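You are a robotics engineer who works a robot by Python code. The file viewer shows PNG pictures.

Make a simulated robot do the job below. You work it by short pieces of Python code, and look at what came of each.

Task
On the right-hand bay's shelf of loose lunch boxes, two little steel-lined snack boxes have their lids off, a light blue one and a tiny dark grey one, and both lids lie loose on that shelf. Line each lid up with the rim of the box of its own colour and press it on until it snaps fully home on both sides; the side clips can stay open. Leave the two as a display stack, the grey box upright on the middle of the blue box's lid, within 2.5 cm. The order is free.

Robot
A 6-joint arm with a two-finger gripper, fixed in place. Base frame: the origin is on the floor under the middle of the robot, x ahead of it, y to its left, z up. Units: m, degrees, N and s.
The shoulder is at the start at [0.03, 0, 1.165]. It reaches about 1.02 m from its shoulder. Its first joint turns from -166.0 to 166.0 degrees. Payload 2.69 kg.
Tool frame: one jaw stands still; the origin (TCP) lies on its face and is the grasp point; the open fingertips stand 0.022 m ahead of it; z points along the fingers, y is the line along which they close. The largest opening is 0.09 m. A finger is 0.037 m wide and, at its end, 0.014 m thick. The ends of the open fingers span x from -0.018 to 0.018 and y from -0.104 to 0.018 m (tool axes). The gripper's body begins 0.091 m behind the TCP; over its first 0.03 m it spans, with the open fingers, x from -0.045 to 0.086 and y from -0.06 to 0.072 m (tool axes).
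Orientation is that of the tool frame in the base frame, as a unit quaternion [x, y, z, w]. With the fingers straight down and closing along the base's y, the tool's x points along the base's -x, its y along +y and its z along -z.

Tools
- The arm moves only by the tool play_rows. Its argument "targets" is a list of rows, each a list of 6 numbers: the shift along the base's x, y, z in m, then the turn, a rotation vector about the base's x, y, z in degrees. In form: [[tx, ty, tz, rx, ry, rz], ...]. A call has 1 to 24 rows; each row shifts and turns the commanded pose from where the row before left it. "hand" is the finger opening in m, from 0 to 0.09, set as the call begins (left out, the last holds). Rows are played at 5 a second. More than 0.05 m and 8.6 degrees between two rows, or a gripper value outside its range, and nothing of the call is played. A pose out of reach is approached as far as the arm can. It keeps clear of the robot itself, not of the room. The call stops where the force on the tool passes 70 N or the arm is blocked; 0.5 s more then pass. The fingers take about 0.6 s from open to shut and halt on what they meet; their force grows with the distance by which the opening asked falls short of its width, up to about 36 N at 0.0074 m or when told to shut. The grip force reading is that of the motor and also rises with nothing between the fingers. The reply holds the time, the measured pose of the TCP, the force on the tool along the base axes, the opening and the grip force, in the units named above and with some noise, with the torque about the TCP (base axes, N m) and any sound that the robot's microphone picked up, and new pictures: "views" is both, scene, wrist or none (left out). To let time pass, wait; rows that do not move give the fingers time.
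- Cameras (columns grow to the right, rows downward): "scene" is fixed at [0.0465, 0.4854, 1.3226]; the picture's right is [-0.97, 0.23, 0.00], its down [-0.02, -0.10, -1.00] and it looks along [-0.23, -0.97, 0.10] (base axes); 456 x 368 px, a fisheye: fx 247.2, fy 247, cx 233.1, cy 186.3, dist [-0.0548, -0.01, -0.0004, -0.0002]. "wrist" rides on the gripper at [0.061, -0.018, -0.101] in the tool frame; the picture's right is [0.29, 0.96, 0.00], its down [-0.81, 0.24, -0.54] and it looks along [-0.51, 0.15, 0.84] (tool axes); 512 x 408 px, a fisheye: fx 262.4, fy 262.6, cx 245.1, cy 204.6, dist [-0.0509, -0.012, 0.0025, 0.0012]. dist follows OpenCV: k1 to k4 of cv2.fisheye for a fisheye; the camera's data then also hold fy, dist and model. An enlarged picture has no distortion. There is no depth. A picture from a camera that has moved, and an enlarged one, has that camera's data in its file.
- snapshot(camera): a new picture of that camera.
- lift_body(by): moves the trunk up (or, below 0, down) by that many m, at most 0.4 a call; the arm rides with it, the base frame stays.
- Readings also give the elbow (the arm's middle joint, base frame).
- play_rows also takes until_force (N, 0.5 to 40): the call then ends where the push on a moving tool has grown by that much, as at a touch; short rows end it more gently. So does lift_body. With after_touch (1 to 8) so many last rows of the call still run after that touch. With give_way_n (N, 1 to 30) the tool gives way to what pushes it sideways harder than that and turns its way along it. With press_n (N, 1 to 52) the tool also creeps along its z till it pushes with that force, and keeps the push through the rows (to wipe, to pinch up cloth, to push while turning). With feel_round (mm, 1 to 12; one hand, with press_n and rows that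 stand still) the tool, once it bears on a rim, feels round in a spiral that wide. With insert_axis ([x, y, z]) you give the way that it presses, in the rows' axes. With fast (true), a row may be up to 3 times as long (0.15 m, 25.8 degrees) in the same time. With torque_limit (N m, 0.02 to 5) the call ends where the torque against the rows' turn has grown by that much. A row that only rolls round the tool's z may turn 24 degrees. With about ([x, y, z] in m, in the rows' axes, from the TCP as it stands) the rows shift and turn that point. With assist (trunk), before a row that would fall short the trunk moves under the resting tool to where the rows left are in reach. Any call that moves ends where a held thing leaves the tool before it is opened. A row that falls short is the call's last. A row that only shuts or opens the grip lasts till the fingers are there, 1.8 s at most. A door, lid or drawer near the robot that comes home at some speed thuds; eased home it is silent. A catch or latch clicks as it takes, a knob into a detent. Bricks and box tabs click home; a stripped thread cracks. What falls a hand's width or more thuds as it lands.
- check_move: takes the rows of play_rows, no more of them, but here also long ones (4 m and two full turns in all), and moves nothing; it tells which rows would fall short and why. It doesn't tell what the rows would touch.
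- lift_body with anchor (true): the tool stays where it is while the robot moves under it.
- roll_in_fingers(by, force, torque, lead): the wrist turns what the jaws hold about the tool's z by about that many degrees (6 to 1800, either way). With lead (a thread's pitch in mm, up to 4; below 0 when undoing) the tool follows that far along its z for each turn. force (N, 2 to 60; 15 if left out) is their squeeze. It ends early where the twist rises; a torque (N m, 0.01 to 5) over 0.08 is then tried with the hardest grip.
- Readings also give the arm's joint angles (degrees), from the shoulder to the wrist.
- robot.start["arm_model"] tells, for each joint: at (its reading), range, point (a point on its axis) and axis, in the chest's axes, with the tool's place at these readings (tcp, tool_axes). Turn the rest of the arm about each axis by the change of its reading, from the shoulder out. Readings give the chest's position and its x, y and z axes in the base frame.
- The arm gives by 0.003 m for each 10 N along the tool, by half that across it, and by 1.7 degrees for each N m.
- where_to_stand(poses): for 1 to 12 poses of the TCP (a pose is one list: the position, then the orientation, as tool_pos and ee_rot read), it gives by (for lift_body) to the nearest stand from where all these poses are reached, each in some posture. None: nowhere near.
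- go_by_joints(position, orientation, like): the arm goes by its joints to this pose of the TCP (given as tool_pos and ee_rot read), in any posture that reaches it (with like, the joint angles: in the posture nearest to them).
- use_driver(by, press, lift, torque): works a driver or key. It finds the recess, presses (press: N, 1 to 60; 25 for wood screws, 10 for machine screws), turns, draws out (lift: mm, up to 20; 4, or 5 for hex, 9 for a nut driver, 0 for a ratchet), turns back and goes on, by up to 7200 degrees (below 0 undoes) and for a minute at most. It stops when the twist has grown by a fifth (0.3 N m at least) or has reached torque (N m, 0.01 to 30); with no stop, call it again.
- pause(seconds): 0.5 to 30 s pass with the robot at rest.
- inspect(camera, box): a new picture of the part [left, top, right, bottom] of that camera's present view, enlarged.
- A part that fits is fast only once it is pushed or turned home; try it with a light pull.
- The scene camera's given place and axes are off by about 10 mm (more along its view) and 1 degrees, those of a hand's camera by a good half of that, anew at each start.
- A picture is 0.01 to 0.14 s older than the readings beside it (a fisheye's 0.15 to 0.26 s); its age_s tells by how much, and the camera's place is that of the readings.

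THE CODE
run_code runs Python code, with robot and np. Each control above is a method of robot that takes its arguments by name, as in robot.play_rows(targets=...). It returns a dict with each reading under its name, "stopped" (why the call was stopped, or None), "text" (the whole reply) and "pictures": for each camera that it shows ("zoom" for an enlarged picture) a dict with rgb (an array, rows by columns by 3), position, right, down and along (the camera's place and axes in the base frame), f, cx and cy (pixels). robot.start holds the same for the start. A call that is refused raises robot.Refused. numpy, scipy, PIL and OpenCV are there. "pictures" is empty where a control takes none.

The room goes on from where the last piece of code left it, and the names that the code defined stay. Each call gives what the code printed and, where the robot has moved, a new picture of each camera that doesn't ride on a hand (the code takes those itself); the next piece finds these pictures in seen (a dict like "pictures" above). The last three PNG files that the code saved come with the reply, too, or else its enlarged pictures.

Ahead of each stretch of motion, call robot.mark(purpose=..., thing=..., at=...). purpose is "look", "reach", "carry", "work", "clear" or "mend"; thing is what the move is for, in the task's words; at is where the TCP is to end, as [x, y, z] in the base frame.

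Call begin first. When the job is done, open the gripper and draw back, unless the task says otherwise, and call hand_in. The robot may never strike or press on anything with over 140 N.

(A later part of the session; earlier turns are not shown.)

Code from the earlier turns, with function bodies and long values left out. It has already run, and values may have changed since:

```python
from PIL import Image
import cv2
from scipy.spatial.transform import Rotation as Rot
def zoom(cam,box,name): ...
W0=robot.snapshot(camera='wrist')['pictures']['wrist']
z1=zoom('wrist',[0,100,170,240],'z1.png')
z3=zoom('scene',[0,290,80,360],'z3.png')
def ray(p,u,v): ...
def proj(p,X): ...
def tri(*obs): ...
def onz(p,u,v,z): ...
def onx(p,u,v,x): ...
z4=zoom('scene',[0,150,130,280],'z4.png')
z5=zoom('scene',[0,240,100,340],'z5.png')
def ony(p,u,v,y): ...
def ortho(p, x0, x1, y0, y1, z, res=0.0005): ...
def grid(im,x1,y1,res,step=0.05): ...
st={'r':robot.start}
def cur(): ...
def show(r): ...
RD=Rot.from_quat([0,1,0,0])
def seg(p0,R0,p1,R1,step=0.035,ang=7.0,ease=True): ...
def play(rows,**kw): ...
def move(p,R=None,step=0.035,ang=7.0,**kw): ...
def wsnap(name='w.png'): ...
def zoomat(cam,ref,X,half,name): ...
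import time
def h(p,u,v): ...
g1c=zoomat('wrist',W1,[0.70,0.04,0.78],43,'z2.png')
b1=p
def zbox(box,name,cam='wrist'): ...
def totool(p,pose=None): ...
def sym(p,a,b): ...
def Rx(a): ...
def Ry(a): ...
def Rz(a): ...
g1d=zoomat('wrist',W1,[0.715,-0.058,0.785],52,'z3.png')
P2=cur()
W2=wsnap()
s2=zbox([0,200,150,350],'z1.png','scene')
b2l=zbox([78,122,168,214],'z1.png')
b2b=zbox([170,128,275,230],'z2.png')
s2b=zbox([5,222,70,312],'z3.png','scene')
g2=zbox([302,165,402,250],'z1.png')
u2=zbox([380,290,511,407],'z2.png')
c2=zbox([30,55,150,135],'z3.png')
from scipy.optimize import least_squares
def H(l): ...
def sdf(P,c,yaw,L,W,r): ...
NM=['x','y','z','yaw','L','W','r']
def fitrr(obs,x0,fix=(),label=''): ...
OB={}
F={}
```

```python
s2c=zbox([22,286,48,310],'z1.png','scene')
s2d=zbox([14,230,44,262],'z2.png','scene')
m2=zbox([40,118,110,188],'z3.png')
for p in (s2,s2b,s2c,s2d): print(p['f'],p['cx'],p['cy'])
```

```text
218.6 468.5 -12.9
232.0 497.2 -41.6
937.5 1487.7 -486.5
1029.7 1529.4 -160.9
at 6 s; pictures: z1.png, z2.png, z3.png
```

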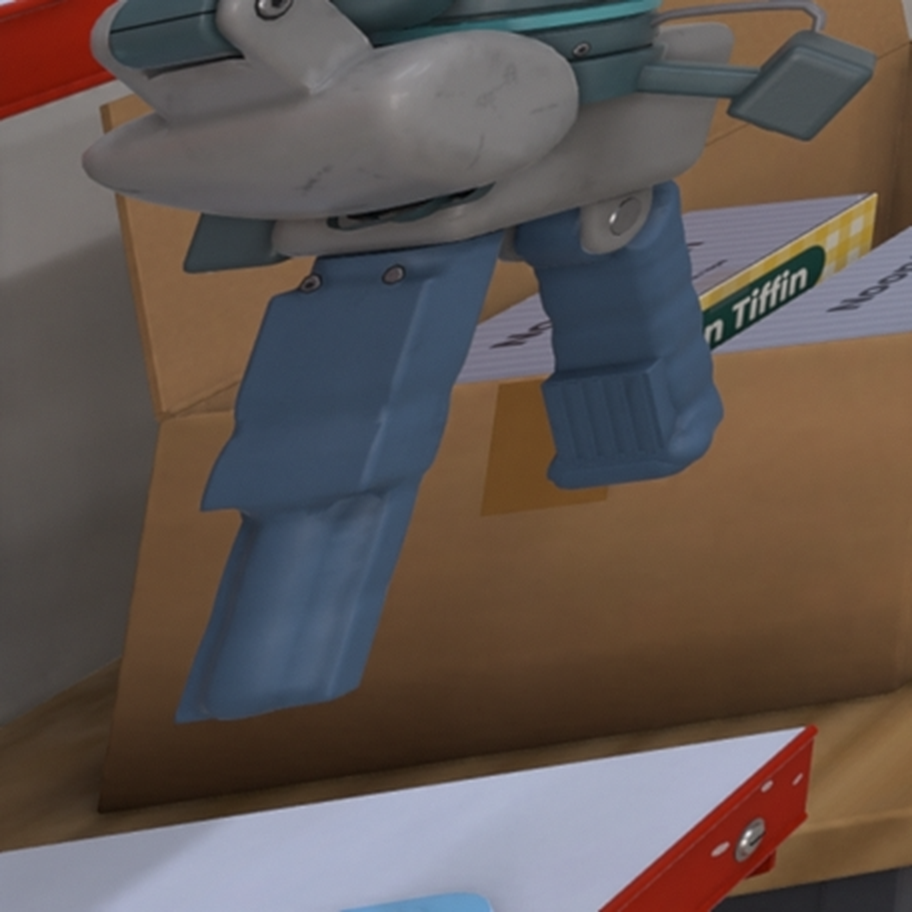

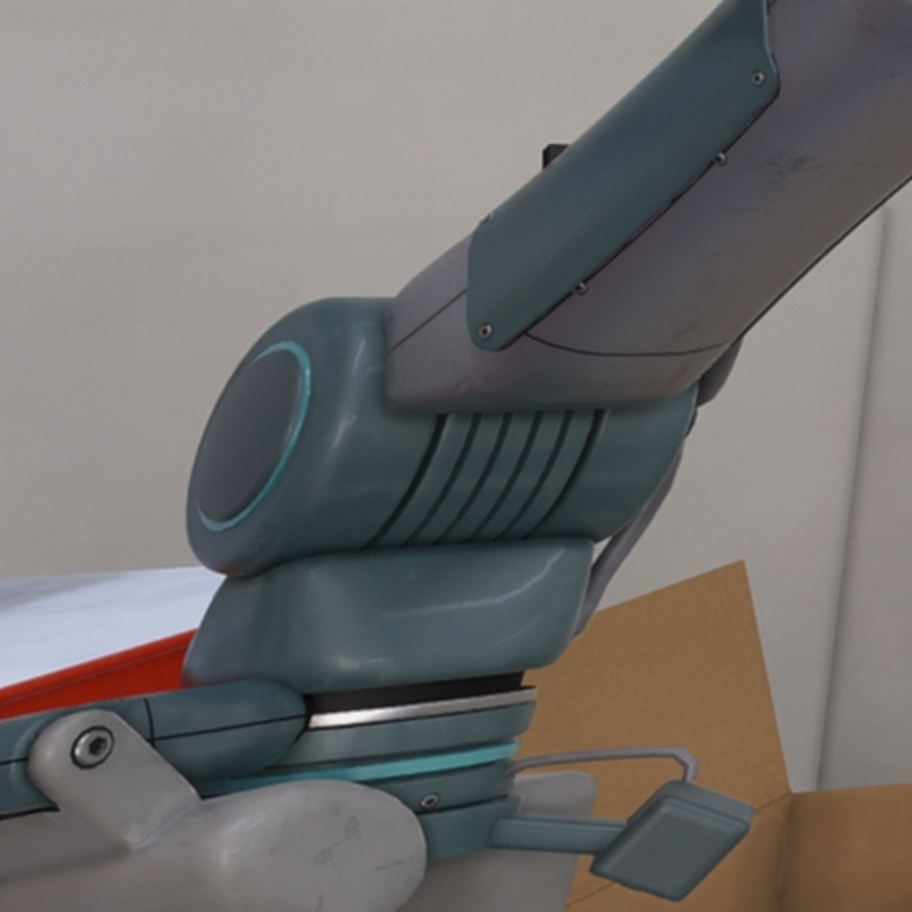

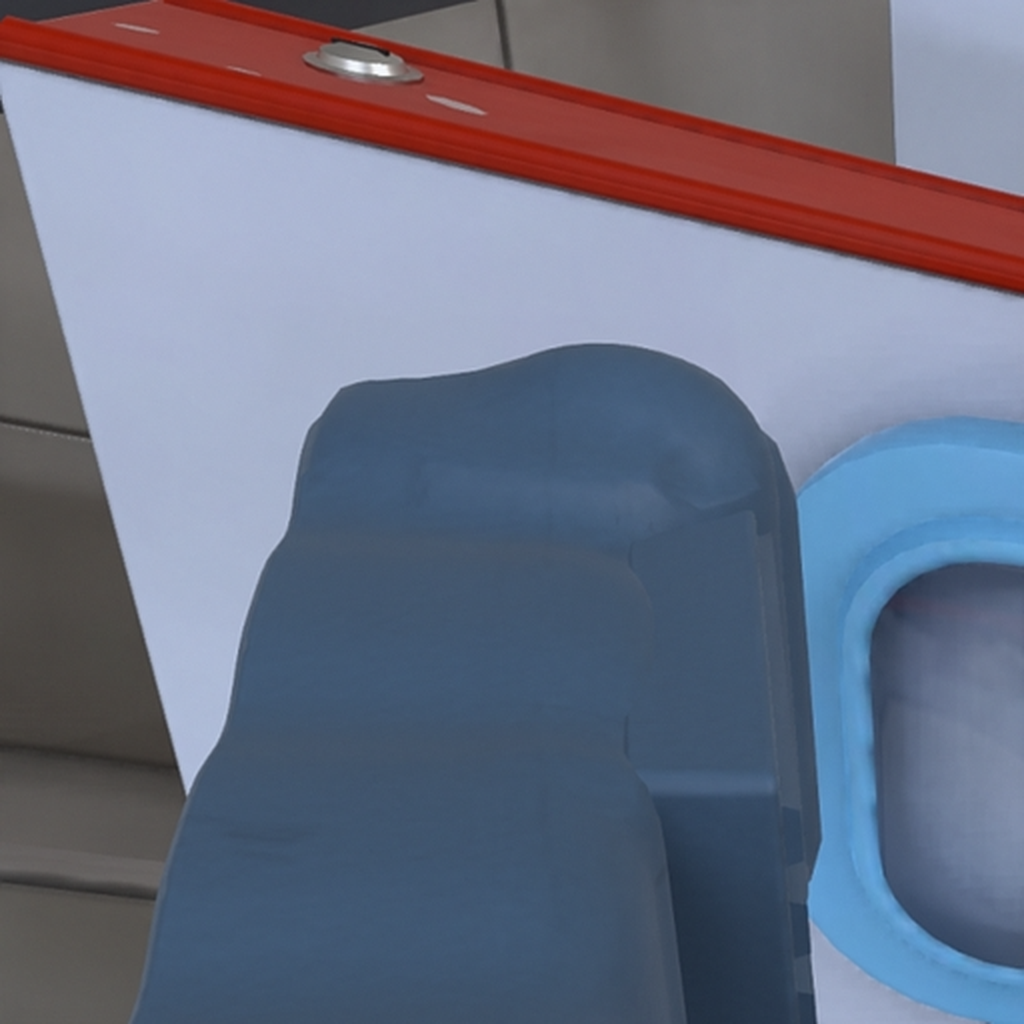

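```python
def adj(p,dp,dr):
    q=dict(p);R=Rot.from_rotvec(dr,degrees=True);q['position']=np.array(p['position'])+dp
    for k in('right','down','along'): q[k]=R.apply(p[k])
    return q
t2,R2=P2
corner=onz(*h(c2,335,637),0.757); print(corner)
bc=F['brim'][:2]
pts=[(corner,h(s2c,813,727)),
 (tri(h(c2,786,550),h(b1,767,232))[0],h(s2,403,597)),
 (tri(h(c2,921,523),(z1,343,122))[0],h(s2,373,848)),
 (F['bwin'][:3],(z3,191,144)),
 (np.r_[2*bc-[0.6636,-0.2913],0.790],(z3,13,255)),
 (tri(h(c2,668,560),h(b1,105,52))[0],h(s2,417,737)),
 (np.array(W2['position'])-0.012*W2['along'],h(s2c,803,86))]
def f(x):
    res=[]
    for X,(p,u,v) in pts:
        o,d=ray(adj(p,x[:3],x[3:]),u,v); res+=list(np.cross(X-o,d)/np.linalg.norm(X-o)/0.002)
    return np.r_[res,x[:3]/0.012,x[3:]/1.0]
s=least_squares(f,np.zeros(6),loss='soft_l1');SC=s.x;print(SC.round(4),f(SC).round(1)); print([p[0] for p in pts])
def sc(p): return adj(p,SC[:3],SC[3:])
ts=totool(sc(s2c),P2); tm=totool(m2,P2); tb=totool(b2b,P2)
print('fixed tip near',tri(h(ts,360,688),h(tb,985,370)))
print('mov pad top near',tri(h(ts,655,372),h(tm,778,790)))
print('mov pad tip near',tri(h(ts,670,457),h(tm,765,512)))
print('mov tip near',tri(h(ts,672,474),h(tm,765,435)))
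print('mov pad top far',tri(h(ts,552,378),(totool(W2,P2),90.5,229)))
td=totool(sc(s2d),P2)
for q in [(250,435),(290,345),(215,528),(330,298),(230,575),(690,420),(600,540),(187,510)]:
    print(q,ony(*h(td,*q),0.05),ony(*h(td,*q),0.0),ony(*h(td,*q),-0.04))
for q in [(85,160),(185,270),(870,60),(203,508)]: print(q,ony(*h(ts,*q),0.06),ony(*h(ts,*q),0.03),ony(*h(ts,*q),0.0))
print('pivot',tri(h(ts,623,215),(totool(W2,P2),85,310)))
```

```text
[ 0.6569 -0.4865  0.757 ]
[-0.0124 -0.0017 -0.0052 -0.683  -0.5511 -0.8392] [ 7.000e-01  8.000e-01 -6.000e-01 -1.000e-01 -5.000e-01  5.000e-01
  2.000e-01 -3.000e-01  4.000e-01 -6.000e-01 -7.000e-01  4.000e-01
 -6.000e-01  1.000e-01 -1.000e+00  1.032e+02  7.070e+01 -6.800e+00
 -3.000e-01 -9.000e-01  2.000e+00 -1.000e+00 -1.000e-01 -4.000e-01
 -7.000e-01 -6.000e-01 -8.000e-01]
[array([ 0.6569, -0.4865,  0.757 ]), array([ 0.6621, -0.4872,  0.431 ]), array([ 0.6639, -0.4826,  0.1144]), array([ 0.72770939, -0.37022383,  0.76723128]), array([ 0.7509736 , -0.17514396,  0.79      ]), array([ 0.6256, -0.4373,  0.7075]), array([ 0.563168 , -0.3193408,  1.0468328])]
fixed tip near (array([0.0121, 0.0104, 0.0275]), [0.0012, 0.0012])
mov pad top near (array([ 0.0101, -0.0653, -0.0265]), [0.0019, 0.0019])
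mov pad tip near (array([ 0.0085, -0.083 ,  0.0031]), [0.002, 0.002])
mov tip near (array([ 0.0097, -0.0857,  0.0089]), [0.0011, 0.0011])
mov pad top far (array([-0.0137, -0.0629, -0.0291]), [0.0008, 0.0008])
(250, 435) [-0.0135  0.05   -0.2344] [-0.0528  0.     -0.2358] [-0.0842 -0.04   -0.2369]
(290, 345) [-0.0113  0.05   -0.2578] [-0.0504  0.     -0.2608] [-0.0817 -0.04   -0.2631]
(215, 528) [-0.0144  0.05   -0.2106] [-0.0538  0.     -0.2105] [-0.0852 -0.04   -0.2104]
(330, 298) [-0.0059  0.05   -0.2701] [-0.0446  0.     -0.2739] [-0.0757 -0.04   -0.2768]
(230, 575) [-0.008   0.05   -0.1983] [-0.0469  0.     -0.1973] [-0.078  -0.04   -0.1966]
(690, 420) [ 0.0839  0.05   -0.2315] [ 0.0509  0.     -0.2327] [ 0.0245 -0.04   -0.2337]
(600, 540) [ 0.0707  0.05   -0.2006] [ 0.0369  0.     -0.1999] [ 0.0099 -0.04   -0.1992]
(187, 510) [-0.0216  0.05   -0.2157] [-0.0614 -0.     -0.216 ] [-0.0933 -0.04   -0.2161]
(85, 160) [-0.0458  0.06   -0.1219] [-0.0709  0.03   -0.1183] [-0.0961  0.     -0.1148]
(185, 270) [-0.0164  0.06   -0.0918] [-0.0404  0.03   -0.0871] [-0.0644  0.     -0.0823]
(870, 60) [ 0.1262  0.06   -0.1279] [ 0.1079  0.03   -0.1246] [ 0.0895  0.     -0.1213]
(203, 508) [ 0.004   0.06   -0.0339] [-0.0192  0.03   -0.0269] [-0.0424  0.     -0.0198]
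pivot (array([ 0.0103, -0.0387, -0.078 ]), [0.0001, 0.0001])
at 6 s; pictures: none, as the robot has not moved
```

```python
print(ony(sc(z5),212,42,-0.4865),ony(sc(z5),212,54,-0.4865),ony(sc(z5),238,158,-0.4865),ony(sc(z4),194,285,-0.4865),ony(sc(z4),193,299,-0.4865))
for x in (0.75,0.76,0.77): print(x,onx(*h(sc(s2),2,314),x),onx(*h(sc(s2),260,223),x),onx(*h(sc(s2),2,279),x),onx(*h(sc(s2),325,178),x))
SH=np.array([0.03,0.0,1.165]); L1=np.linalg.norm(np.array([0.2632,0.0767,0.3232])-[0.0264,-0.001,0.0008]); 
E=np.array([0.2632,0.0767,0.3232]);Wc=np.array([0.5426,0.1684,0.0881]);L2=np.linalg.norm(Wc-E)
dang=np.arcsin(-0.703)-np.arcsin((Wc-E)[2]/L2)
def wrist(t,R):
    zt=R.apply([0,0,1]); w=np.array(t)-0.238*zt; d=w-SH; rr=np.hypot(*d[:2]); u=np.r_[d[:2]/rr,0]; D=np.linalg.norm(d)
    el=np.arctan2(d[2],rr)-np.arccos(np.clip((L2**2+D**2-L1**2)/(2*L2*D),-1,1))+dang
    fa=u*np.cos(el)+np.array([0,0,np.sin(el)]); a=np.cross(fa,zt); a/=np.linalg.norm(a)
    return w,a,fa,D
def cyl(c,a,r,hl):
    e1=np.cross(a,[0.3,0.5,0.8]);e1/=np.linalg.norm(e1);e2=np.cross(a,e1);th=np.linspace(0,6.283,48)
    return np.concatenate([c+s*a+r*(np.outer(np.cos(th),e1)+np.outer(np.sin(th),e2)) for s in np.linspace(-hl,hl,7)])
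EX,EZ=0.755,1.065
def clear(t,R):
    w,a,fa,D=wrist(t,R); zt=R.apply([0,0,1])
    P=np.r_[cyl(w,a,0.038,0.052),cyl(w+0.06*zt,zt,0.048,0.025)]
    dx=EX-P[:,0];dz=EZ-P[:,2]
    return round(float(np.where((dx>0)&(dz>0),np.hypot(dx,dz),np.maximum(dx,dz)).min()),4),round(float(D),3)
print(L1+L2)
TIP=np.array([-0.0025,0.008,0.0205])
def grip(c,ztip,half,yaw,roll,pitch):
    R=Rz(yaw)*Ry(-pitch)*Rx(roll)*RD
    tip=np.r_[c[:2],ztip]+Rz(yaw).apply([0,half,0])
    return tip-R.apply(TIP),R
for y0,y1,sg in ((0,63,1),(0,-117,1),(180,243,-1)):
  for roll in (10,12):
    for pit in (0,5,8,12):
        a=grip(F['btop'],0.755,0.0465,y0,roll,sg*pit); b=grip(F['brim'],0.802,0.0435,y1,roll,sg*pit)
        print(y0,y1,roll,pit,clear(*a),clear(a[0]+[0,0,0.03],a[1]),clear(*b))
```

```text
[ 0.7504 -0.4865  1.0952] [ 0.747  -0.4865  1.0598] [ 0.6564 -0.4865  0.7532] [ 0.7501 -0.4865  1.0965] [ 0.7489 -0.4865  1.0658]
0.75 [ 0.75   -0.1353  1.0662] [ 0.75   -0.3215  1.0663] [ 0.75   -0.1315  1.0977] [ 0.75   -0.3946  1.099 ]
0.76 [ 0.76   -0.1439  1.0627] [ 0.76   -0.3328  1.0628] [ 0.76   -0.1401  1.0947] [ 0.76   -0.4069  1.0959]
0.77 [ 0.77   -0.1526  1.0592] [ 0.77   -0.344   1.0593] [ 0.77   -0.1487  1.0916] [ 0.77   -0.4191  1.0928]
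0.7839870850990078
0 63 10 0 (0.012, 0.806) (-0.0112, 0.801) (-0.008, 0.733)
0 63 10 5 (0.0196, 0.787) (-0.0009, 0.782) (-0.0035, 0.731)
0 63 10 8 (0.0274, 0.776) (0.0095, 0.771) (0.0002, 0.73)
0 63 10 12 (0.0407, 0.762) (0.0254, 0.757) (0.0061, 0.729)
0 63 12 0 (0.0128, 0.811) (-0.0108, 0.805) (-0.013, 0.742)
0 63 12 5 (0.0201, 0.792) (-0.0006, 0.787) (-0.0085, 0.74)
0 63 12 8 (0.0282, 0.781) (0.0097, 0.776) (-0.0056, 0.739)
0 63 12 12 (0.0413, 0.768) (0.0255, 0.762) (-0.0004, 0.738)
0 -117 10 0 (0.012, 0.806) (-0.0112, 0.801) (0.0048, 0.716)
0 -117 10 5 (0.0196, 0.787) (-0.0009, 0.782) (0.0022, 0.72)
0 -117 10 8 (0.0274, 0.776) (0.0095, 0.771) (0.0019, 0.722)
0 -117 10 12 (0.0407, 0.762) (0.0254, 0.757) (-0.004, 0.726)
0 -117 12 0 (0.0128, 0.811) (-0.0108, 0.805) (0.0133, 0.708)
0 -117 12 5 (0.0201, 0.792) (-0.0006, 0.787) (0.011, 0.711)
0 -117 12 8 (0.0282, 0.781) (0.0097, 0.776) (0.0107, 0.714)
0 -117 12 12 (0.0413, 0.768) (0.0255, 0.762) (0.0015, 0.718)
180 243 10 0 (0.0241, 0.805) (-0.0025, 0.799) (0.0048, 0.716)
180 243 10 5 (0.0303, 0.786) (0.0049, 0.78) (0.0096, 0.713)
180 243 10 8 (0.0367, 0.775) (0.014, 0.769) (0.0132, 0.712)
180 243 10 12 (0.0477, 0.76) (0.0287, 0.754) (0.019, 0.711)
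180 243 12 0 (0.0258, 0.801) (-0.0, 0.796) (0.0133, 0.708)
180 243 12 5 (0.0345, 0.782) (0.0081, 0.777) (0.0174, 0.705)
180 243 12 8 (0.0407, 0.771) (0.0175, 0.765) (0.0208, 0.704)
180 243 12 12 (0.0517, 0.757) (0.0317, 0.751) (0.0265, 0.703)
at 6 s; pictures: none, as the robot has not moved
```

```python
EX,EZ=0.750,1.065
tg,Rg=grip(F['btop'],0.757,0.0465,-180,11.5,-9)
tp,Rp=grip(F['brim'],0.804,0.0435,-117,11.5,-9)
print(tg,tp,clear(tg,Rg),clear(tp,Rp))
pre=tg+[-0.02,0,0.055]; print(clear(pre,Rg))
def ori(yaw,roll,pitch): return Rz(yaw)*Ry(-pitch)*Rx(roll)*RD
def rows_from(poses):
    p,R=st['cp'],st['cR'];rows=[]
    for q,Q in poses:
        rows.append(list(map(float,np.r_[np.array(q)-p,(Q*R.inv()).as_rotvec(degrees=True)])));p,R=np.array(q),Q
    return rows
r=robot.check_move(targets=rows_from([([0.66,-0.34,0.89],ori(-90,11.5,-4)),(pre,Rg),(tg,Rg),(pre,Rg),(tp,Rp)])); print(r['text'])
print(robot.where_to_stand(poses=[list(map(float,np.r_[tg,Rg.as_quat()])),list(map(float,np.r_[tp,Rp.as_quat()]))])['text'])
```

```text
[ 0.72745164 -0.40461109  0.77565691] [ 0.73522664 -0.24793369  0.82265691] (0.0378, 0.768) (0.0151, 0.705)
(0.0236, 0.741)
every row is in reach
by: None
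at 6 s; pictures: scene
```

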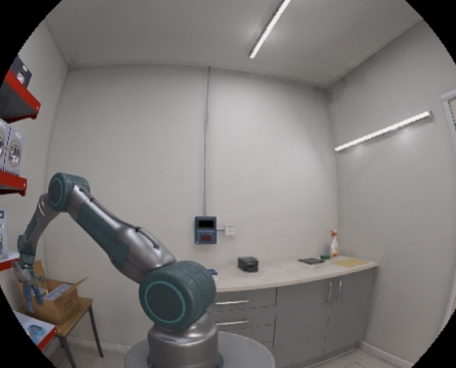

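```python
for dx in (0.005,0.01,0.02):
    r=robot.check_move(targets=rows_from([([0.66,-0.34,0.89],ori(-90,11.5,-4)),(pre,Rg),(tg+[dx,0,-0.005],Rg)])); print(dx,r['text'])
for pit in (-9,-11,-13,-16):
    t,R=grip(F['btop'],0.757,0.0465,-180,11.5,pit)
    print(pit,clear(t,R),robot.where_to_stand(poses=[list(map(float,np.r_[t,R.as_quat()]))])['text'])
print(robot.where_to_stand(poses=[list(map(float,np.r_[tp,Rp.as_quat()]))])['text'])
```

```text
0.005 every row is in reach
0.01 every row is in reach
0.02 every row is in reach
-9 (0.0378, 0.768) by: None
-11 (0.0429, 0.761) by: None
-13 (0.0488, 0.754) by: -0.1
-16 (0.0584, 0.744) by: -0.1
by: -0.1
at 6 s; pictures: scene
```

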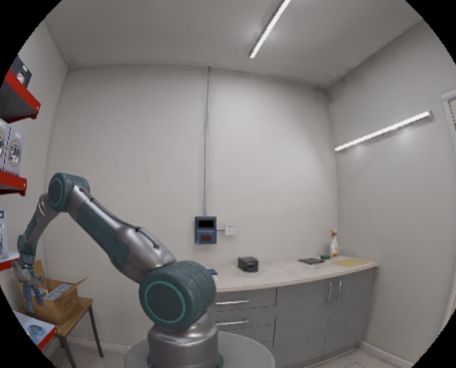

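```python
robot.mark(purpose='reach',thing='light blue lid',at=list(map(float,tg)))
r=robot.lift_body(by=-0.06); st['r']=r; show(r); st['cp']=st['cp']+[0,0,-0.06]
def prof(n):
    w=np.ones(n); 
    if n>2: w[0]=w[-1]=0.5
    return np.cumsum(w)/w.sum()
p0=st['cp'].copy()
poses=[(p0+(pre-p0)*s,ori(-180*s,12-0.5*s,-9*s)) for s in prof(23)]
print(min(clear(*q)[0] for q in poses))
r=play(rows_from(poses))
time.sleep(0.5)
W3=wsnap(); P3=cur(); print(totool(W3)['position'])
b3l=zoomat('wrist',W3,F['btop'][:3],100,'z1.png')
s3=zbox([14,300,58,345],'z2.png','scene')
```

```text
stopped None | pos [0.6278, -0.2747, 0.8828] rot [-0.001, 0.995, 0.103, 0.0] F [-0.5, 0.7, 0.0] T [0.03, -0.02, 0.02] w 0.0898 gf 0.0 J [28.4, 54.2, 0.0, 72.2, 12.1, 59.7, -35.4]
0.0236
stopped None | pos [0.7063, -0.4057, 0.8333] rot [0.992, -0.008, 0.079, 0.098] F [-0.1, 0.5, 0.7] T [0.02, -0.01, 0.03] w 0.0898 gf 0.1 J [29.3, 66.7, 0.0, 54.7, -7.8, 45.1, 156.6]
  > joints allow a turn about the tool's z of: [10.0, -330.0]
[ 0.06211859 -0.01711591 -0.10035271]
at 13 s; pictures: scene, w.png, z1.png, z2.png
```

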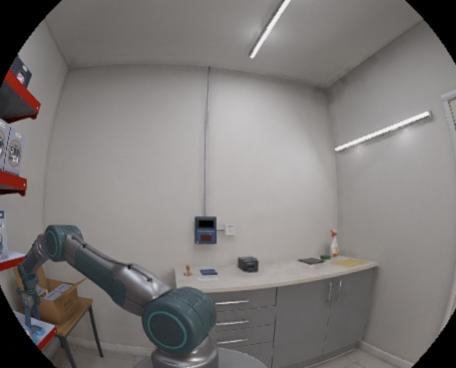

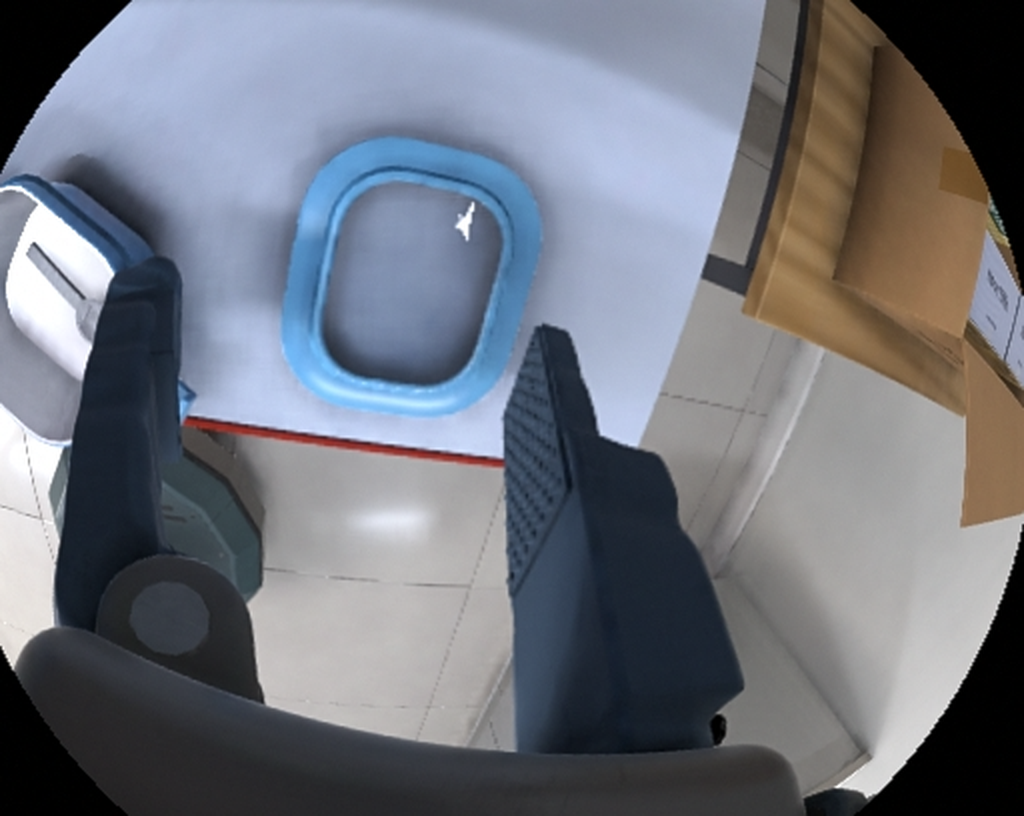

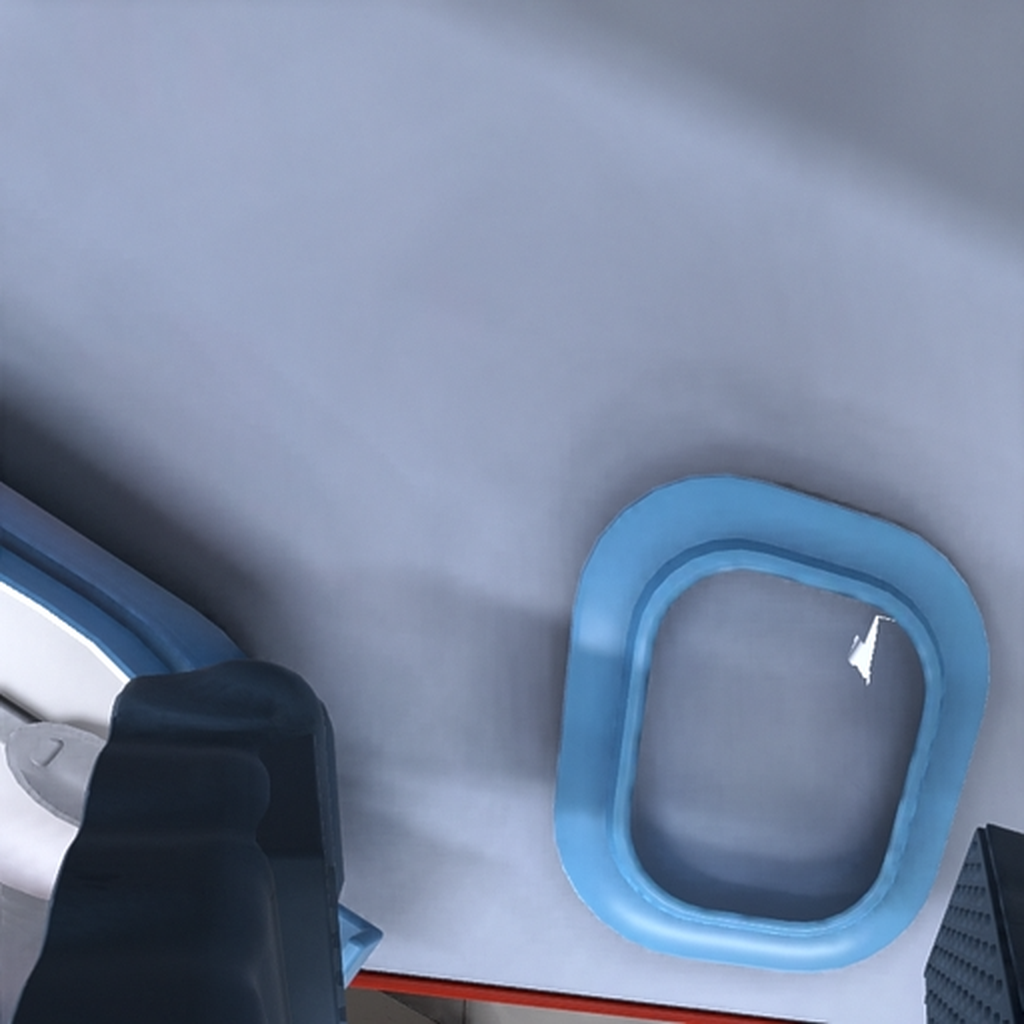

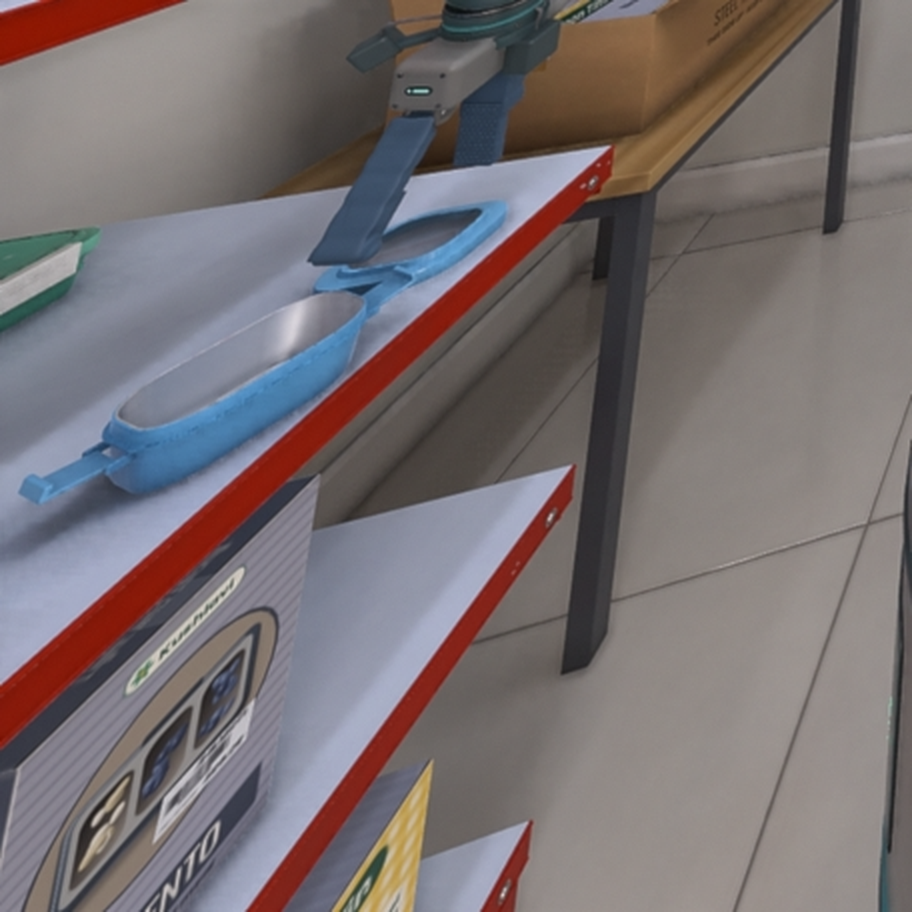

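```python
b3=zbox([135,62,280,215],'z1.png')
b3b=zbox([0,80,105,228],'z2.png')
```

```text
at 13 s; pictures: z1.png, z2.png
```

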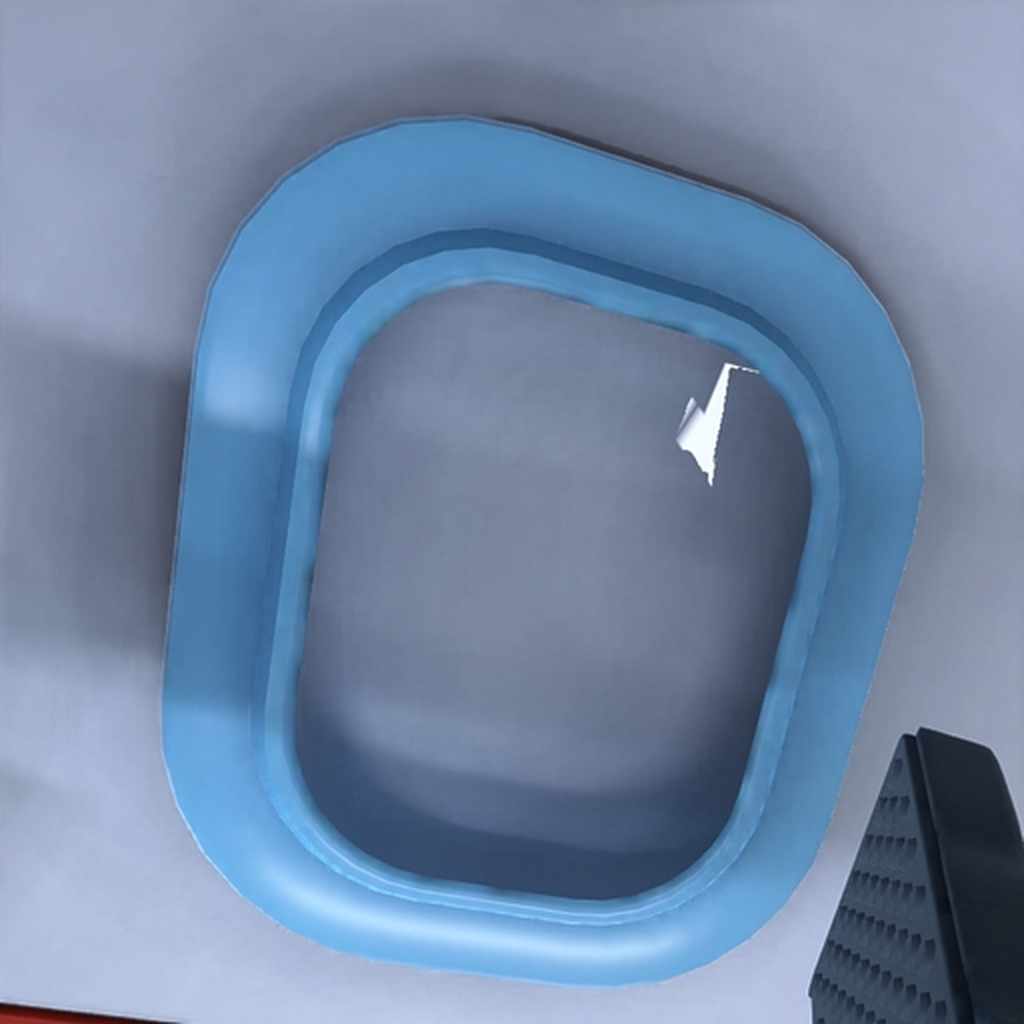

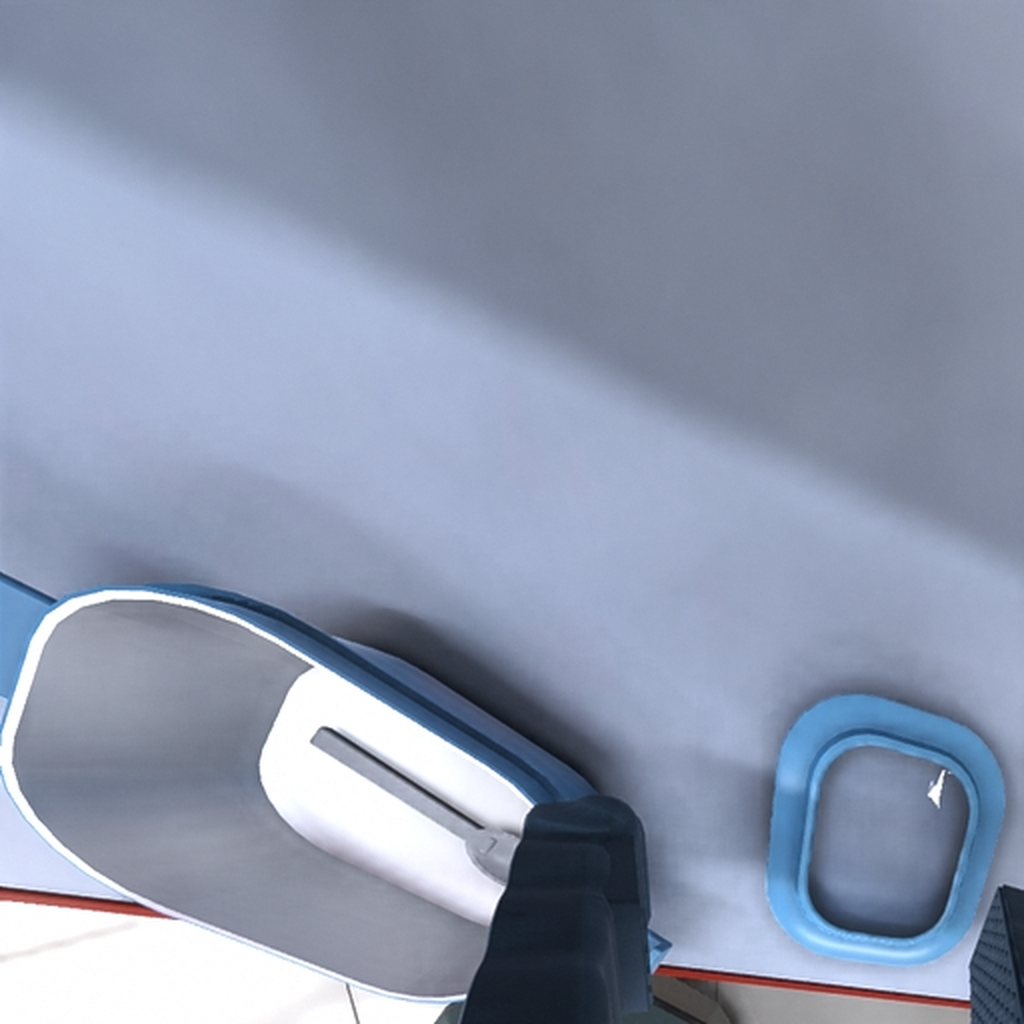

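```python
OB['bwin'].append((b3,H([(490,281),(420,298),(372,340),(345,385),(330,450),(315,560),(300,670),(296,740),(312,795),(355,845),(420,876),(510,890),(600,900),(665,884),(715,840),(740,775),(775,660),(802,560),(811,490),(795,420),(755,368),(700,336),(600,307)])))
OB['btop'].append((b3,H([(460,118),(400,123),(340,143),(285,181),(243,228),(212,290),(195,370),(182,510),(168,640),(163,740),(177,805),(210,862),(280,925),(370,962),(480,975),(610,987),(690,972),(760,928),(810,866),(840,780),(880,650),(915,530),(922,450),(908,360),(850,265),(770,210),(650,168),(540,132)])))
OB['brim'].append((b3b,H([(120,593),(70,606),(38,640),(15,710),(6,765),(25,808),(70,857),(130,895),(230,936),(330,975),(400,996),(450,999),(180,601),(250,629),(320,667),(420,731),(520,797)])))
fitrr(OB['btop'][-1:],F['btop'],fix=('L','W','r'),label='btop v3'); fitrr(OB['bwin'][-1:],F['bwin'],fix=('L','W','r'),label='bwin v3'); fitrr(OB['brim'][-1:],F['brim'],fix=('L','W','r'),label='brim v3')
PT=[[h(g1d,993,577),h(g2,697,510)],[h(g1d,957,706),h(g2,622,613)],[h(g1d,148,358),h(g2,115,410)],[h(g1d,148,505),h(g2,50,530)],
 [h(b2b,222,168),h(b1,440,418)],[h(b2b,85,338),h(b1,424,492)],
 [h(c2,786,550),h(b1,767,232),(z1,212,117)],[h(c2,921,523),(z1,343,122)],
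 [h(b2b,756,603),h(b3b,311,741)],[h(b2b,722,633),h(b3b,322,727)]]
def he(p,x):
    M=np.array([p['right'],p['down'],p['along']]).T
    return adj(p,M@x[:3],M@x[3:6])
def rays(p,l):
    if p.get('model')=='fisheye': return np.array([ray(p,u,v)[1] for u,v in l])
    l=np.array(l,float); d=np.c_[(l[:,0]-p['cx'])/p['f'],(l[:,1]-p['cy'])/p['f'],np.ones(len(l))]@np.array([p['right'],p['down'],p['along']])
    return d/np.linalg.norm(d,axis=1)[:,None]
def bundle():
    keys=[k for k in OB if k!='bbot']
    def f(x):
        res=[x[:3]/0.004,x[3:6]/0.5]
        for i,k in enumerate(keys):
            s=x[6+7*i:13+7*i]
            for p,l in OB[k]:
                q=he(p,x);D=rays(q,l);o=q['position'];P=o+D*((s[2]-o[2])/D[:,2])[:,None]
                res.append(sdf(P,s[:2],*s[3:])/0.001)
        for ob in PT:
            A=np.zeros((3,3));b=np.zeros(3);rs=[]
            for p,u,v in ob:
                o,d=ray(he(p,x),u,v); M=np.eye(3)-np.outer(d,d);A+=M;b+=M@o;rs.append((o,M))
            X=np.linalg.solve(A,b)
            for o,M in rs: res.append(M@(X-o)/np.linalg.norm(X-o)/0.002)
        return np.concatenate(res)
    x0=np.r_[np.zeros(6),np.concatenate([F[k] for k in keys])]
    s=least_squares(f,x0,loss='soft_l1',x_scale='jac'); print('HE',s.x[:6].round(4),'rms',np.sqrt(np.mean(f(s.x)**2)),np.sqrt(np.mean(f(x0)**2)))
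    G={k:s.x[6+7*i:13+7*i] for i,k in enumerate(keys)}
    for k in G: print(k,G[k].round(4))
    return s.x[:6],G
np.set_printoptions(suppress=True)
HE,G=bundle()
print(fitrr([(he(p,HE),l) for p,l in OB['bbot']],G['btop'],fix=('x','y','yaw','L','W','r')))
q=totool(he(b3,HE),P3); print(q['position'],sym(q,(905,735),(809,993)))
q=totool(he(b2b,HE),P2); print(q['position'],sym(q,(955,380),(796,820)))
```

```text
btop v3 {'x': 0.7179, 'y': -0.3931, 'z': 0.7643, 'yaw': -0.3724, 'L': 0.0985, 'W': 0.0829, 'r': 0.031} rms mm 0.26
bwin v3 {'x': 0.7176, 'y': -0.3934, 'z': 0.7667, 'yaw': -0.5096, 'L': 0.0691, 'W': 0.0547, 'r': 0.0184} rms mm 0.14
brim v3 {'x': 0.6974, 'y': -0.2534, 'z': 0.7912, 'yaw': 61.3319, 'L': 0.0895, 'W': 0.0757, 'r': 0.026} rms mm 0.26
HE [-0.0066  0.0023 -0.0137  0.4808 -0.2362  0.2075] rms 0.5420913266770938 7.99102042869308
bwin [ 0.7209 -0.382   0.7788 -0.9432  0.0686  0.0545  0.0184]
btop [ 0.721  -0.3819  0.7748 -0.1761  0.0977  0.0833  0.0306]
brim [ 0.7016 -0.2456  0.8059 62.3377  0.0892  0.0747  0.026 ]
grim [ 0.7113 -0.0711  0.797  90.2919  0.0708  0.0573  0.0163]
gwin [0.7114 0.0191 0.7797 0.2809 0.0582 0.044  0.0111]
 {'x': 0.721, 'y': -0.3819, 'z': 0.7638, 'yaw': -0.1761, 'L': 0.0977, 'W': 0.0833, 'r': 0.0306} rms mm 0.51
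[ 0.72101985 -0.38192488  0.76375322 -0.17612913  0.09765326  0.08327211
  0.03064096]
[ 0.0653927  -0.02507072 -0.11307565] (array([0.0159, 0.0031, 0.0184]), array([-0.0159,  0.0029,  0.0184]))
[ 0.06258938 -0.02680944 -0.11487863] (array([0.0153, 0.0001, 0.0114]), array([-0.0153,  0.0003,  0.0114]))
at 13 s; pictures: none, as the robot has not moved
```

```python
NOM=np.array([0.061,-0.018,-0.101])
def campose(p,pose):   # TCP pose that the camera's own data imply
    return np.array(p['position'])-pose[1].apply(NOM),pose[1]
def symraw(p,a,b):
    o,da=ray(*h(p,*a)); o,db=ray(*h(p,*b))
    A=np.array([[da[0],db[0]],[da[1],-db[1]],[da[2],-db[2]]]); t=np.linalg.lstsq(A,[-2*o[0],0,0],rcond=None)[0]
    return (o+t[0]*da),(o+t[1]*db)
def bundle():
    keys=[k for k in OB if k!='bbot']
    def f(x):
        res=[x[:3]/0.004,x[3:6]/0.5]
        a,b=symraw(totool(he(b3,x),campose(b3,P3)),(905,735),(809,993))
        res.append([(a[1]+b[1])/2/0.0005,(a[2]-0.021)/0.0005])
        for i,k in enumerate(keys):
            s=x[6+7*i:13+7*i]
            for p,l in OB[k]:
                q=he(p,x);D=rays(q,l);o=q['position'];P=o+D*((s[2]-o[2])/D[:,2])[:,None]
                res.append(sdf(P,s[:2],*s[3:])/(0.012*np.linalg.norm(s[:3]-o)))
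        for ob in PT:
            A=np.zeros((3,3));b=np.zeros(3);rs=[]
            for p,u,v in ob:
                o,d=ray(he(p,x),u,v); M=np.eye(3)-np.outer(d,d);A+=M;b+=M@o;rs.append((o,M))
            X=np.linalg.solve(A,b)
            for o,M in rs: res.append(M@(X-o)/np.linalg.norm(X-o)/0.004)
        return np.concatenate(res)
    x0=np.r_[np.zeros(6),np.concatenate([F[k] for k in keys])]
    s=least_squares(f,x0,x_scale='jac'); print('HE',s.x[:6].round(4),'rms',np.sqrt(np.mean(f(s.x)**2)))
    G={k:s.x[6+7*i:13+7*i] for i,k in enumerate(keys)}
    for k in G: print(k,G[k].round(4))
    return s.x[:6],G
HE,G=bundle()
fitrr([(he(p,HE),l) for p,l in OB['bbot']],G['btop'],fix=('x','y','yaw','L','W','r'))
for k in ('btop','bwin','brim'):
    for p,l in OB[k]: fitrr([(he(p,HE),l)],G[k],fix=('L','W','r'),label=k)
q=totool(he(b3,HE),campose(b3,P3)); print(q['position'],sym(q,(905,735),(809,993)))
q=totool(he(m2,HE),campose(m2,P2))
for a in [(765,435),(765,512),(778,790)]: print([onx(*h(q,*a),x) for x in (0.013,0.0155,0.018)])
print(campose(b3,P3)[0],P3[0],st['cp'])
```

```text
HE [-0.0079 -0.0017 -0.0067  0.3381 -0.3774  0.1729] rms 0.20029940779013913
bwin [ 0.7213 -0.3819  0.7731 -0.8796  0.0679  0.0536  0.0181]
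btop [ 0.7214 -0.3818  0.7692 -0.5055  0.0964  0.0822  0.0298]
brim [ 0.7024 -0.2467  0.7997 61.9746  0.088   0.0739  0.0259]
grim [ 0.7124 -0.0725  0.7904 90.2665  0.0706  0.0573  0.0164]
gwin [0.7127 0.0174 0.7728 0.1813 0.0581 0.0438 0.0109]
 {'x': 0.7214, 'y': -0.3818, 'z': 0.7578, 'yaw': -0.5055, 'L': 0.0964, 'W': 0.0822, 'r': 0.0298} rms mm 0.61
btop {'x': 0.7214, 'y': -0.3815, 'z': 0.7688, 'yaw': 0.7082, 'L': 0.0964, 'W': 0.0822, 'r': 0.0298} rms mm 0.28
btop {'x': 0.7194, 'y': -0.3761, 'z': 0.7738, 'yaw': -1.0221, 'L': 0.0964, 'W': 0.0822, 'r': 0.0298} rms mm 0.55
btop {'x': 0.7214, 'y': -0.3819, 'z': 0.7691, 'yaw': -0.6983, 'L': 0.0964, 'W': 0.0822, 'r': 0.0298} rms mm 0.13
bwin {'x': 0.7202, 'y': -0.3812, 'z': 0.7747, 'yaw': -0.1642, 'L': 0.0679, 'W': 0.0536, 'r': 0.0181} rms mm 0.27
bwin {'x': 0.7189, 'y': -0.3755, 'z': 0.7783, 'yaw': -3.3932, 'L': 0.0679, 'W': 0.0536, 'r': 0.0181} rms mm 0.5
bwin {'x': 0.7212, 'y': -0.382, 'z': 0.7726, 'yaw': -0.8414, 'L': 0.0679, 'W': 0.0536, 'r': 0.0181} rms mm 0.12
brim {'x': 0.7011, 'y': -0.2465, 'z': 0.8016, 'yaw': 63.0415, 'L': 0.088, 'W': 0.0739, 'r': 0.0259} rms mm 0.21
brim {'x': 0.6996, 'y': -0.241, 'z': 0.8063, 'yaw': 62.8778, 'L': 0.088, 'W': 0.0739, 'r': 0.0259} rms mm 0.54
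brim {'x': 0.6975, 'y': -0.2381, 'z': 0.806, 'yaw': 58.4628, 'L': 0.088, 'W': 0.0739, 'r': 0.0259} rms mm 0.71
brim {'x': 0.7021, 'y': -0.2452, 'z': 0.7982, 'yaw': 61.5033, 'L': 0.088, 'W': 0.0739, 'r': 0.0259} rms mm 0.22
[ 0.06352592 -0.02697715 -0.10571396] (array([ 0.0153, -0.    ,  0.021 ]), array([-0.0153, -0.0002,  0.021 ]))
[array([ 0.013 , -0.0952,  0.0069]), array([ 0.0155, -0.0919,  0.0013]), array([ 0.018 , -0.0885, -0.0043])]
[array([ 0.013 , -0.0894, -0.0033]), array([ 0.0155, -0.0863, -0.0084]), array([ 0.018 , -0.0832, -0.0134])]
[array([ 0.013 , -0.0734, -0.0303]), array([ 0.0155, -0.0711, -0.034 ]), array([ 0.018 , -0.0688, -0.0378])]
[ 0.7074772  -0.4066941   0.83302109] [ 0.7063 -0.4057  0.8333] [ 0.70745164 -0.40461109  0.83065691]
at 13 s; pictures: none, as the robot has not moved
```

```python
TIP=np.array([0,0,0.021])
off=campose(b3,P3)[0]-st['cp']
tg,Rg=grip(G['btop'],0.7615,0.046,-180.6,11.5,-9)
print(tg,clear(tg+[0,0,0.014],Rg))
robot.mark(purpose='reach',thing='light blue lid',at=list(map(float,tg)))
r=move(tg-off+[0,0,0.014],Rg,step=0.015)
time.sleep(0.4)
W4=wsnap(); P4=cur(); print(campose(W4,P4)[0])
def rr(s,n=12):
    a=np.radians(s[3]);L,W,r=s[4:7];P=[]
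    for k,(sx,sy) in enumerate(((1,1),(-1,1),(-1,-1),(1,-1))):
        th=np.linspace(0,np.pi/2,n)+k*np.pi/2
        P.append(np.c_[sx*(L/2-r)+r*np.cos(th),sy*(W/2-r)+r*np.sin(th)])
    P=np.concatenate(P)@np.array([[np.cos(a),np.sin(a)],[-np.sin(a),np.cos(a)]])+s[:2]
    return np.c_[P,np.full(len(P),s[2])]
def overlay(p,shapes,name):
    im=cv2.resize(p['rgb'],None,fx=2,fy=2,interpolation=cv2.INTER_CUBIC)
    for s,c in zip(shapes,[(255,0,0),(0,255,0),(255,255,0),(255,0,255)]):
        for u,v in proj(he(p,HE),rr(s) if np.ndim(s)==1 else s): cv2.circle(im,(int(round(2*u+0.5)),int(round(2*v+0.5))),2,c,-1)
    Image.fromarray(im).save(name)
overlay(W4,[G['btop'],G['bwin'],G['brim']],'w.png')
s4=zbox([20,312,52,342],'z2.png','scene')
```

```text
[ 0.71771791 -0.42359299  0.78182506] (0.0272, 0.765)
stopped None | pos [0.7162, -0.4213, 0.7962] rot [0.992, -0.011, 0.077, 0.099] F [0.3, -0.6, 0.6] T [0.01, -0.01, -0.01] w 0.0898 gf 0.1 J [29.9, 73.6, 0.0, 46.1, -7.5, 46.9, 155.9]
  > joints allow a turn about the tool's z of: [10.0, -320.0]
[ 0.71588173 -0.4216523   0.79633051]
at 14 s; pictures: scene, w.png, z2.png
```

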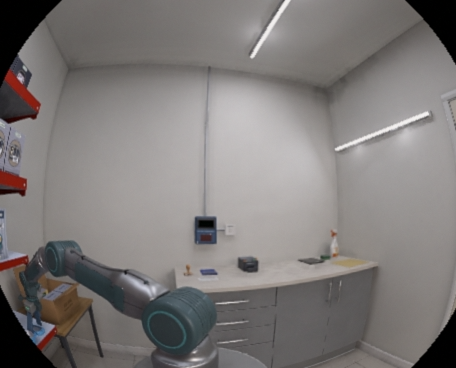

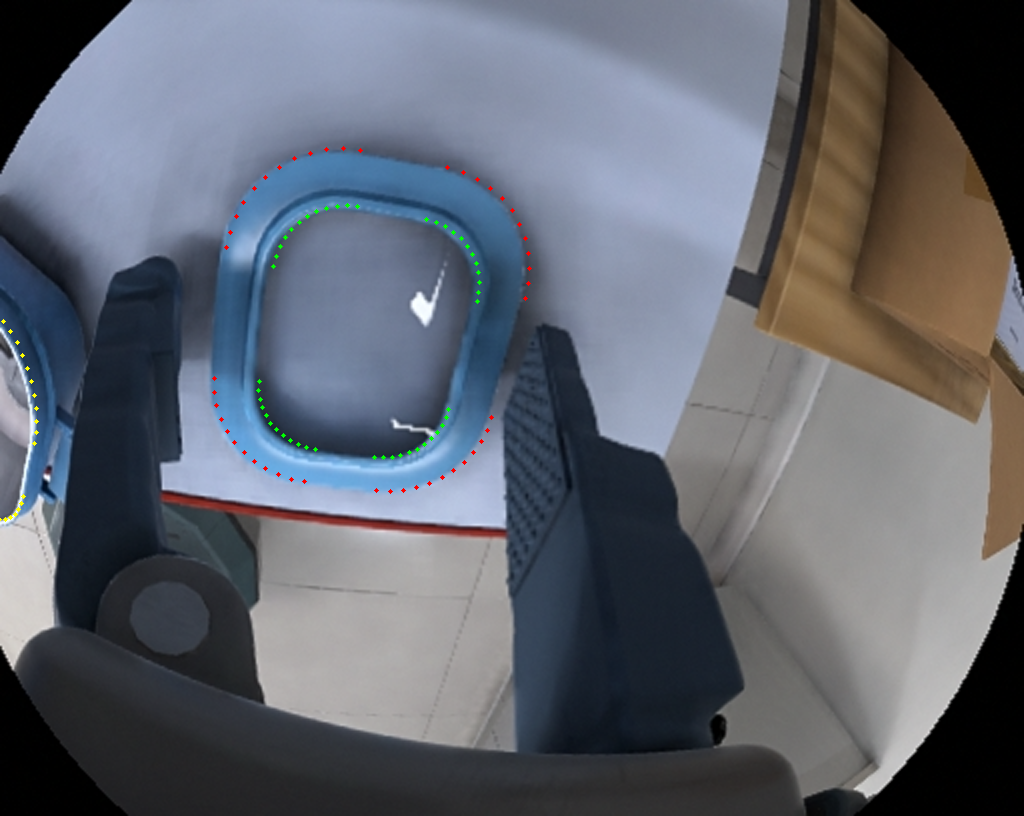

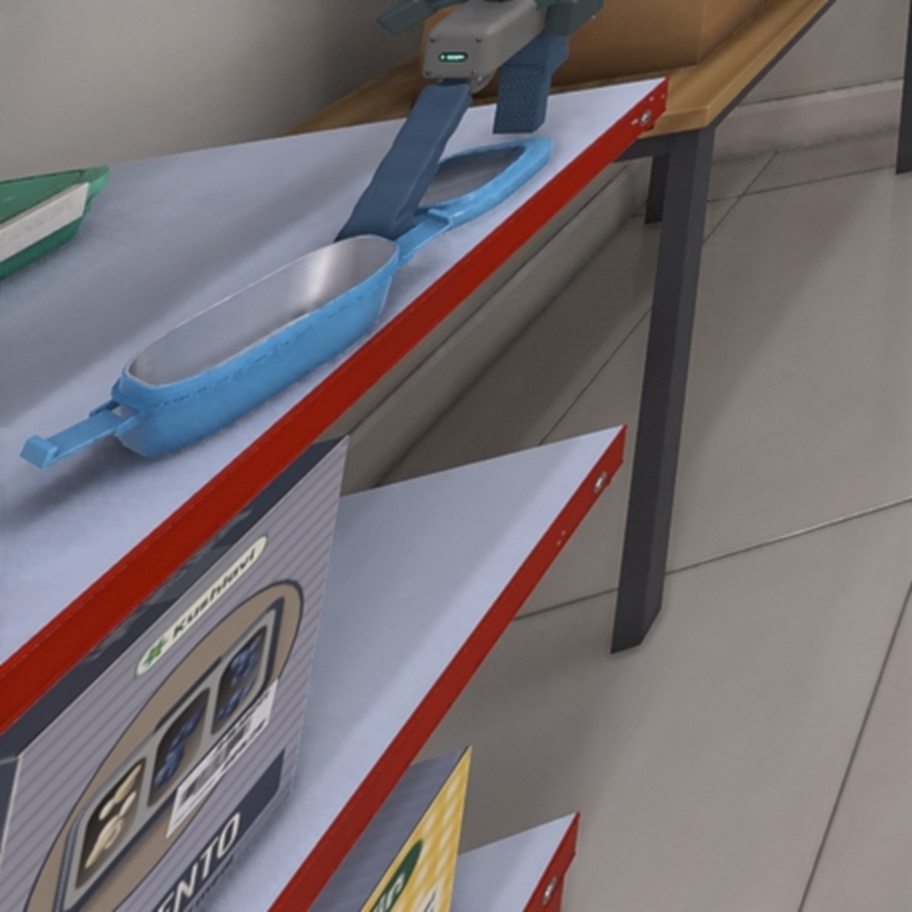

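```python
r=play([[0.001,-0.0005,-0.004,0,0,0]]*2+[[0,0,-0.003,0,0,0]]+[[0,0,-0.0015,0,0,0]]*6,until_force=3)
time.sleep(0.3)
W5=wsnap(); P5=cur(); print(campose(W5,P5)[0])
overlay(W5,[G['btop'],G['bwin'],G['brim']],'w.png')
```

```text
stopped stopped in row 6: the force on the tool changed by as much as was asked; the commanded pose now lies on the row's line, as far along as the tool got | pos [0.717, -0.422, 0.7845] rot [0.992, -0.011, 0.077, 0.099] F [0.1, 1.4, 0.7] T [0.15, 0.03, 0.06] w 0.0898 gf 0.7 J [29.9, 75.3, 0.0, 44.3, -7.4, 47.0, 155.8]
  > joints allow a turn about the tool's z of: [10.0, -320.0]
  > stopped in row 6: the force on the tool changed by as much as was asked; the commanded pose now lies on the row's line, as far along as the tool got
[ 0.71838173 -0.4226523   0.78463051]
at 15 s; pictures: scene, w.png
```

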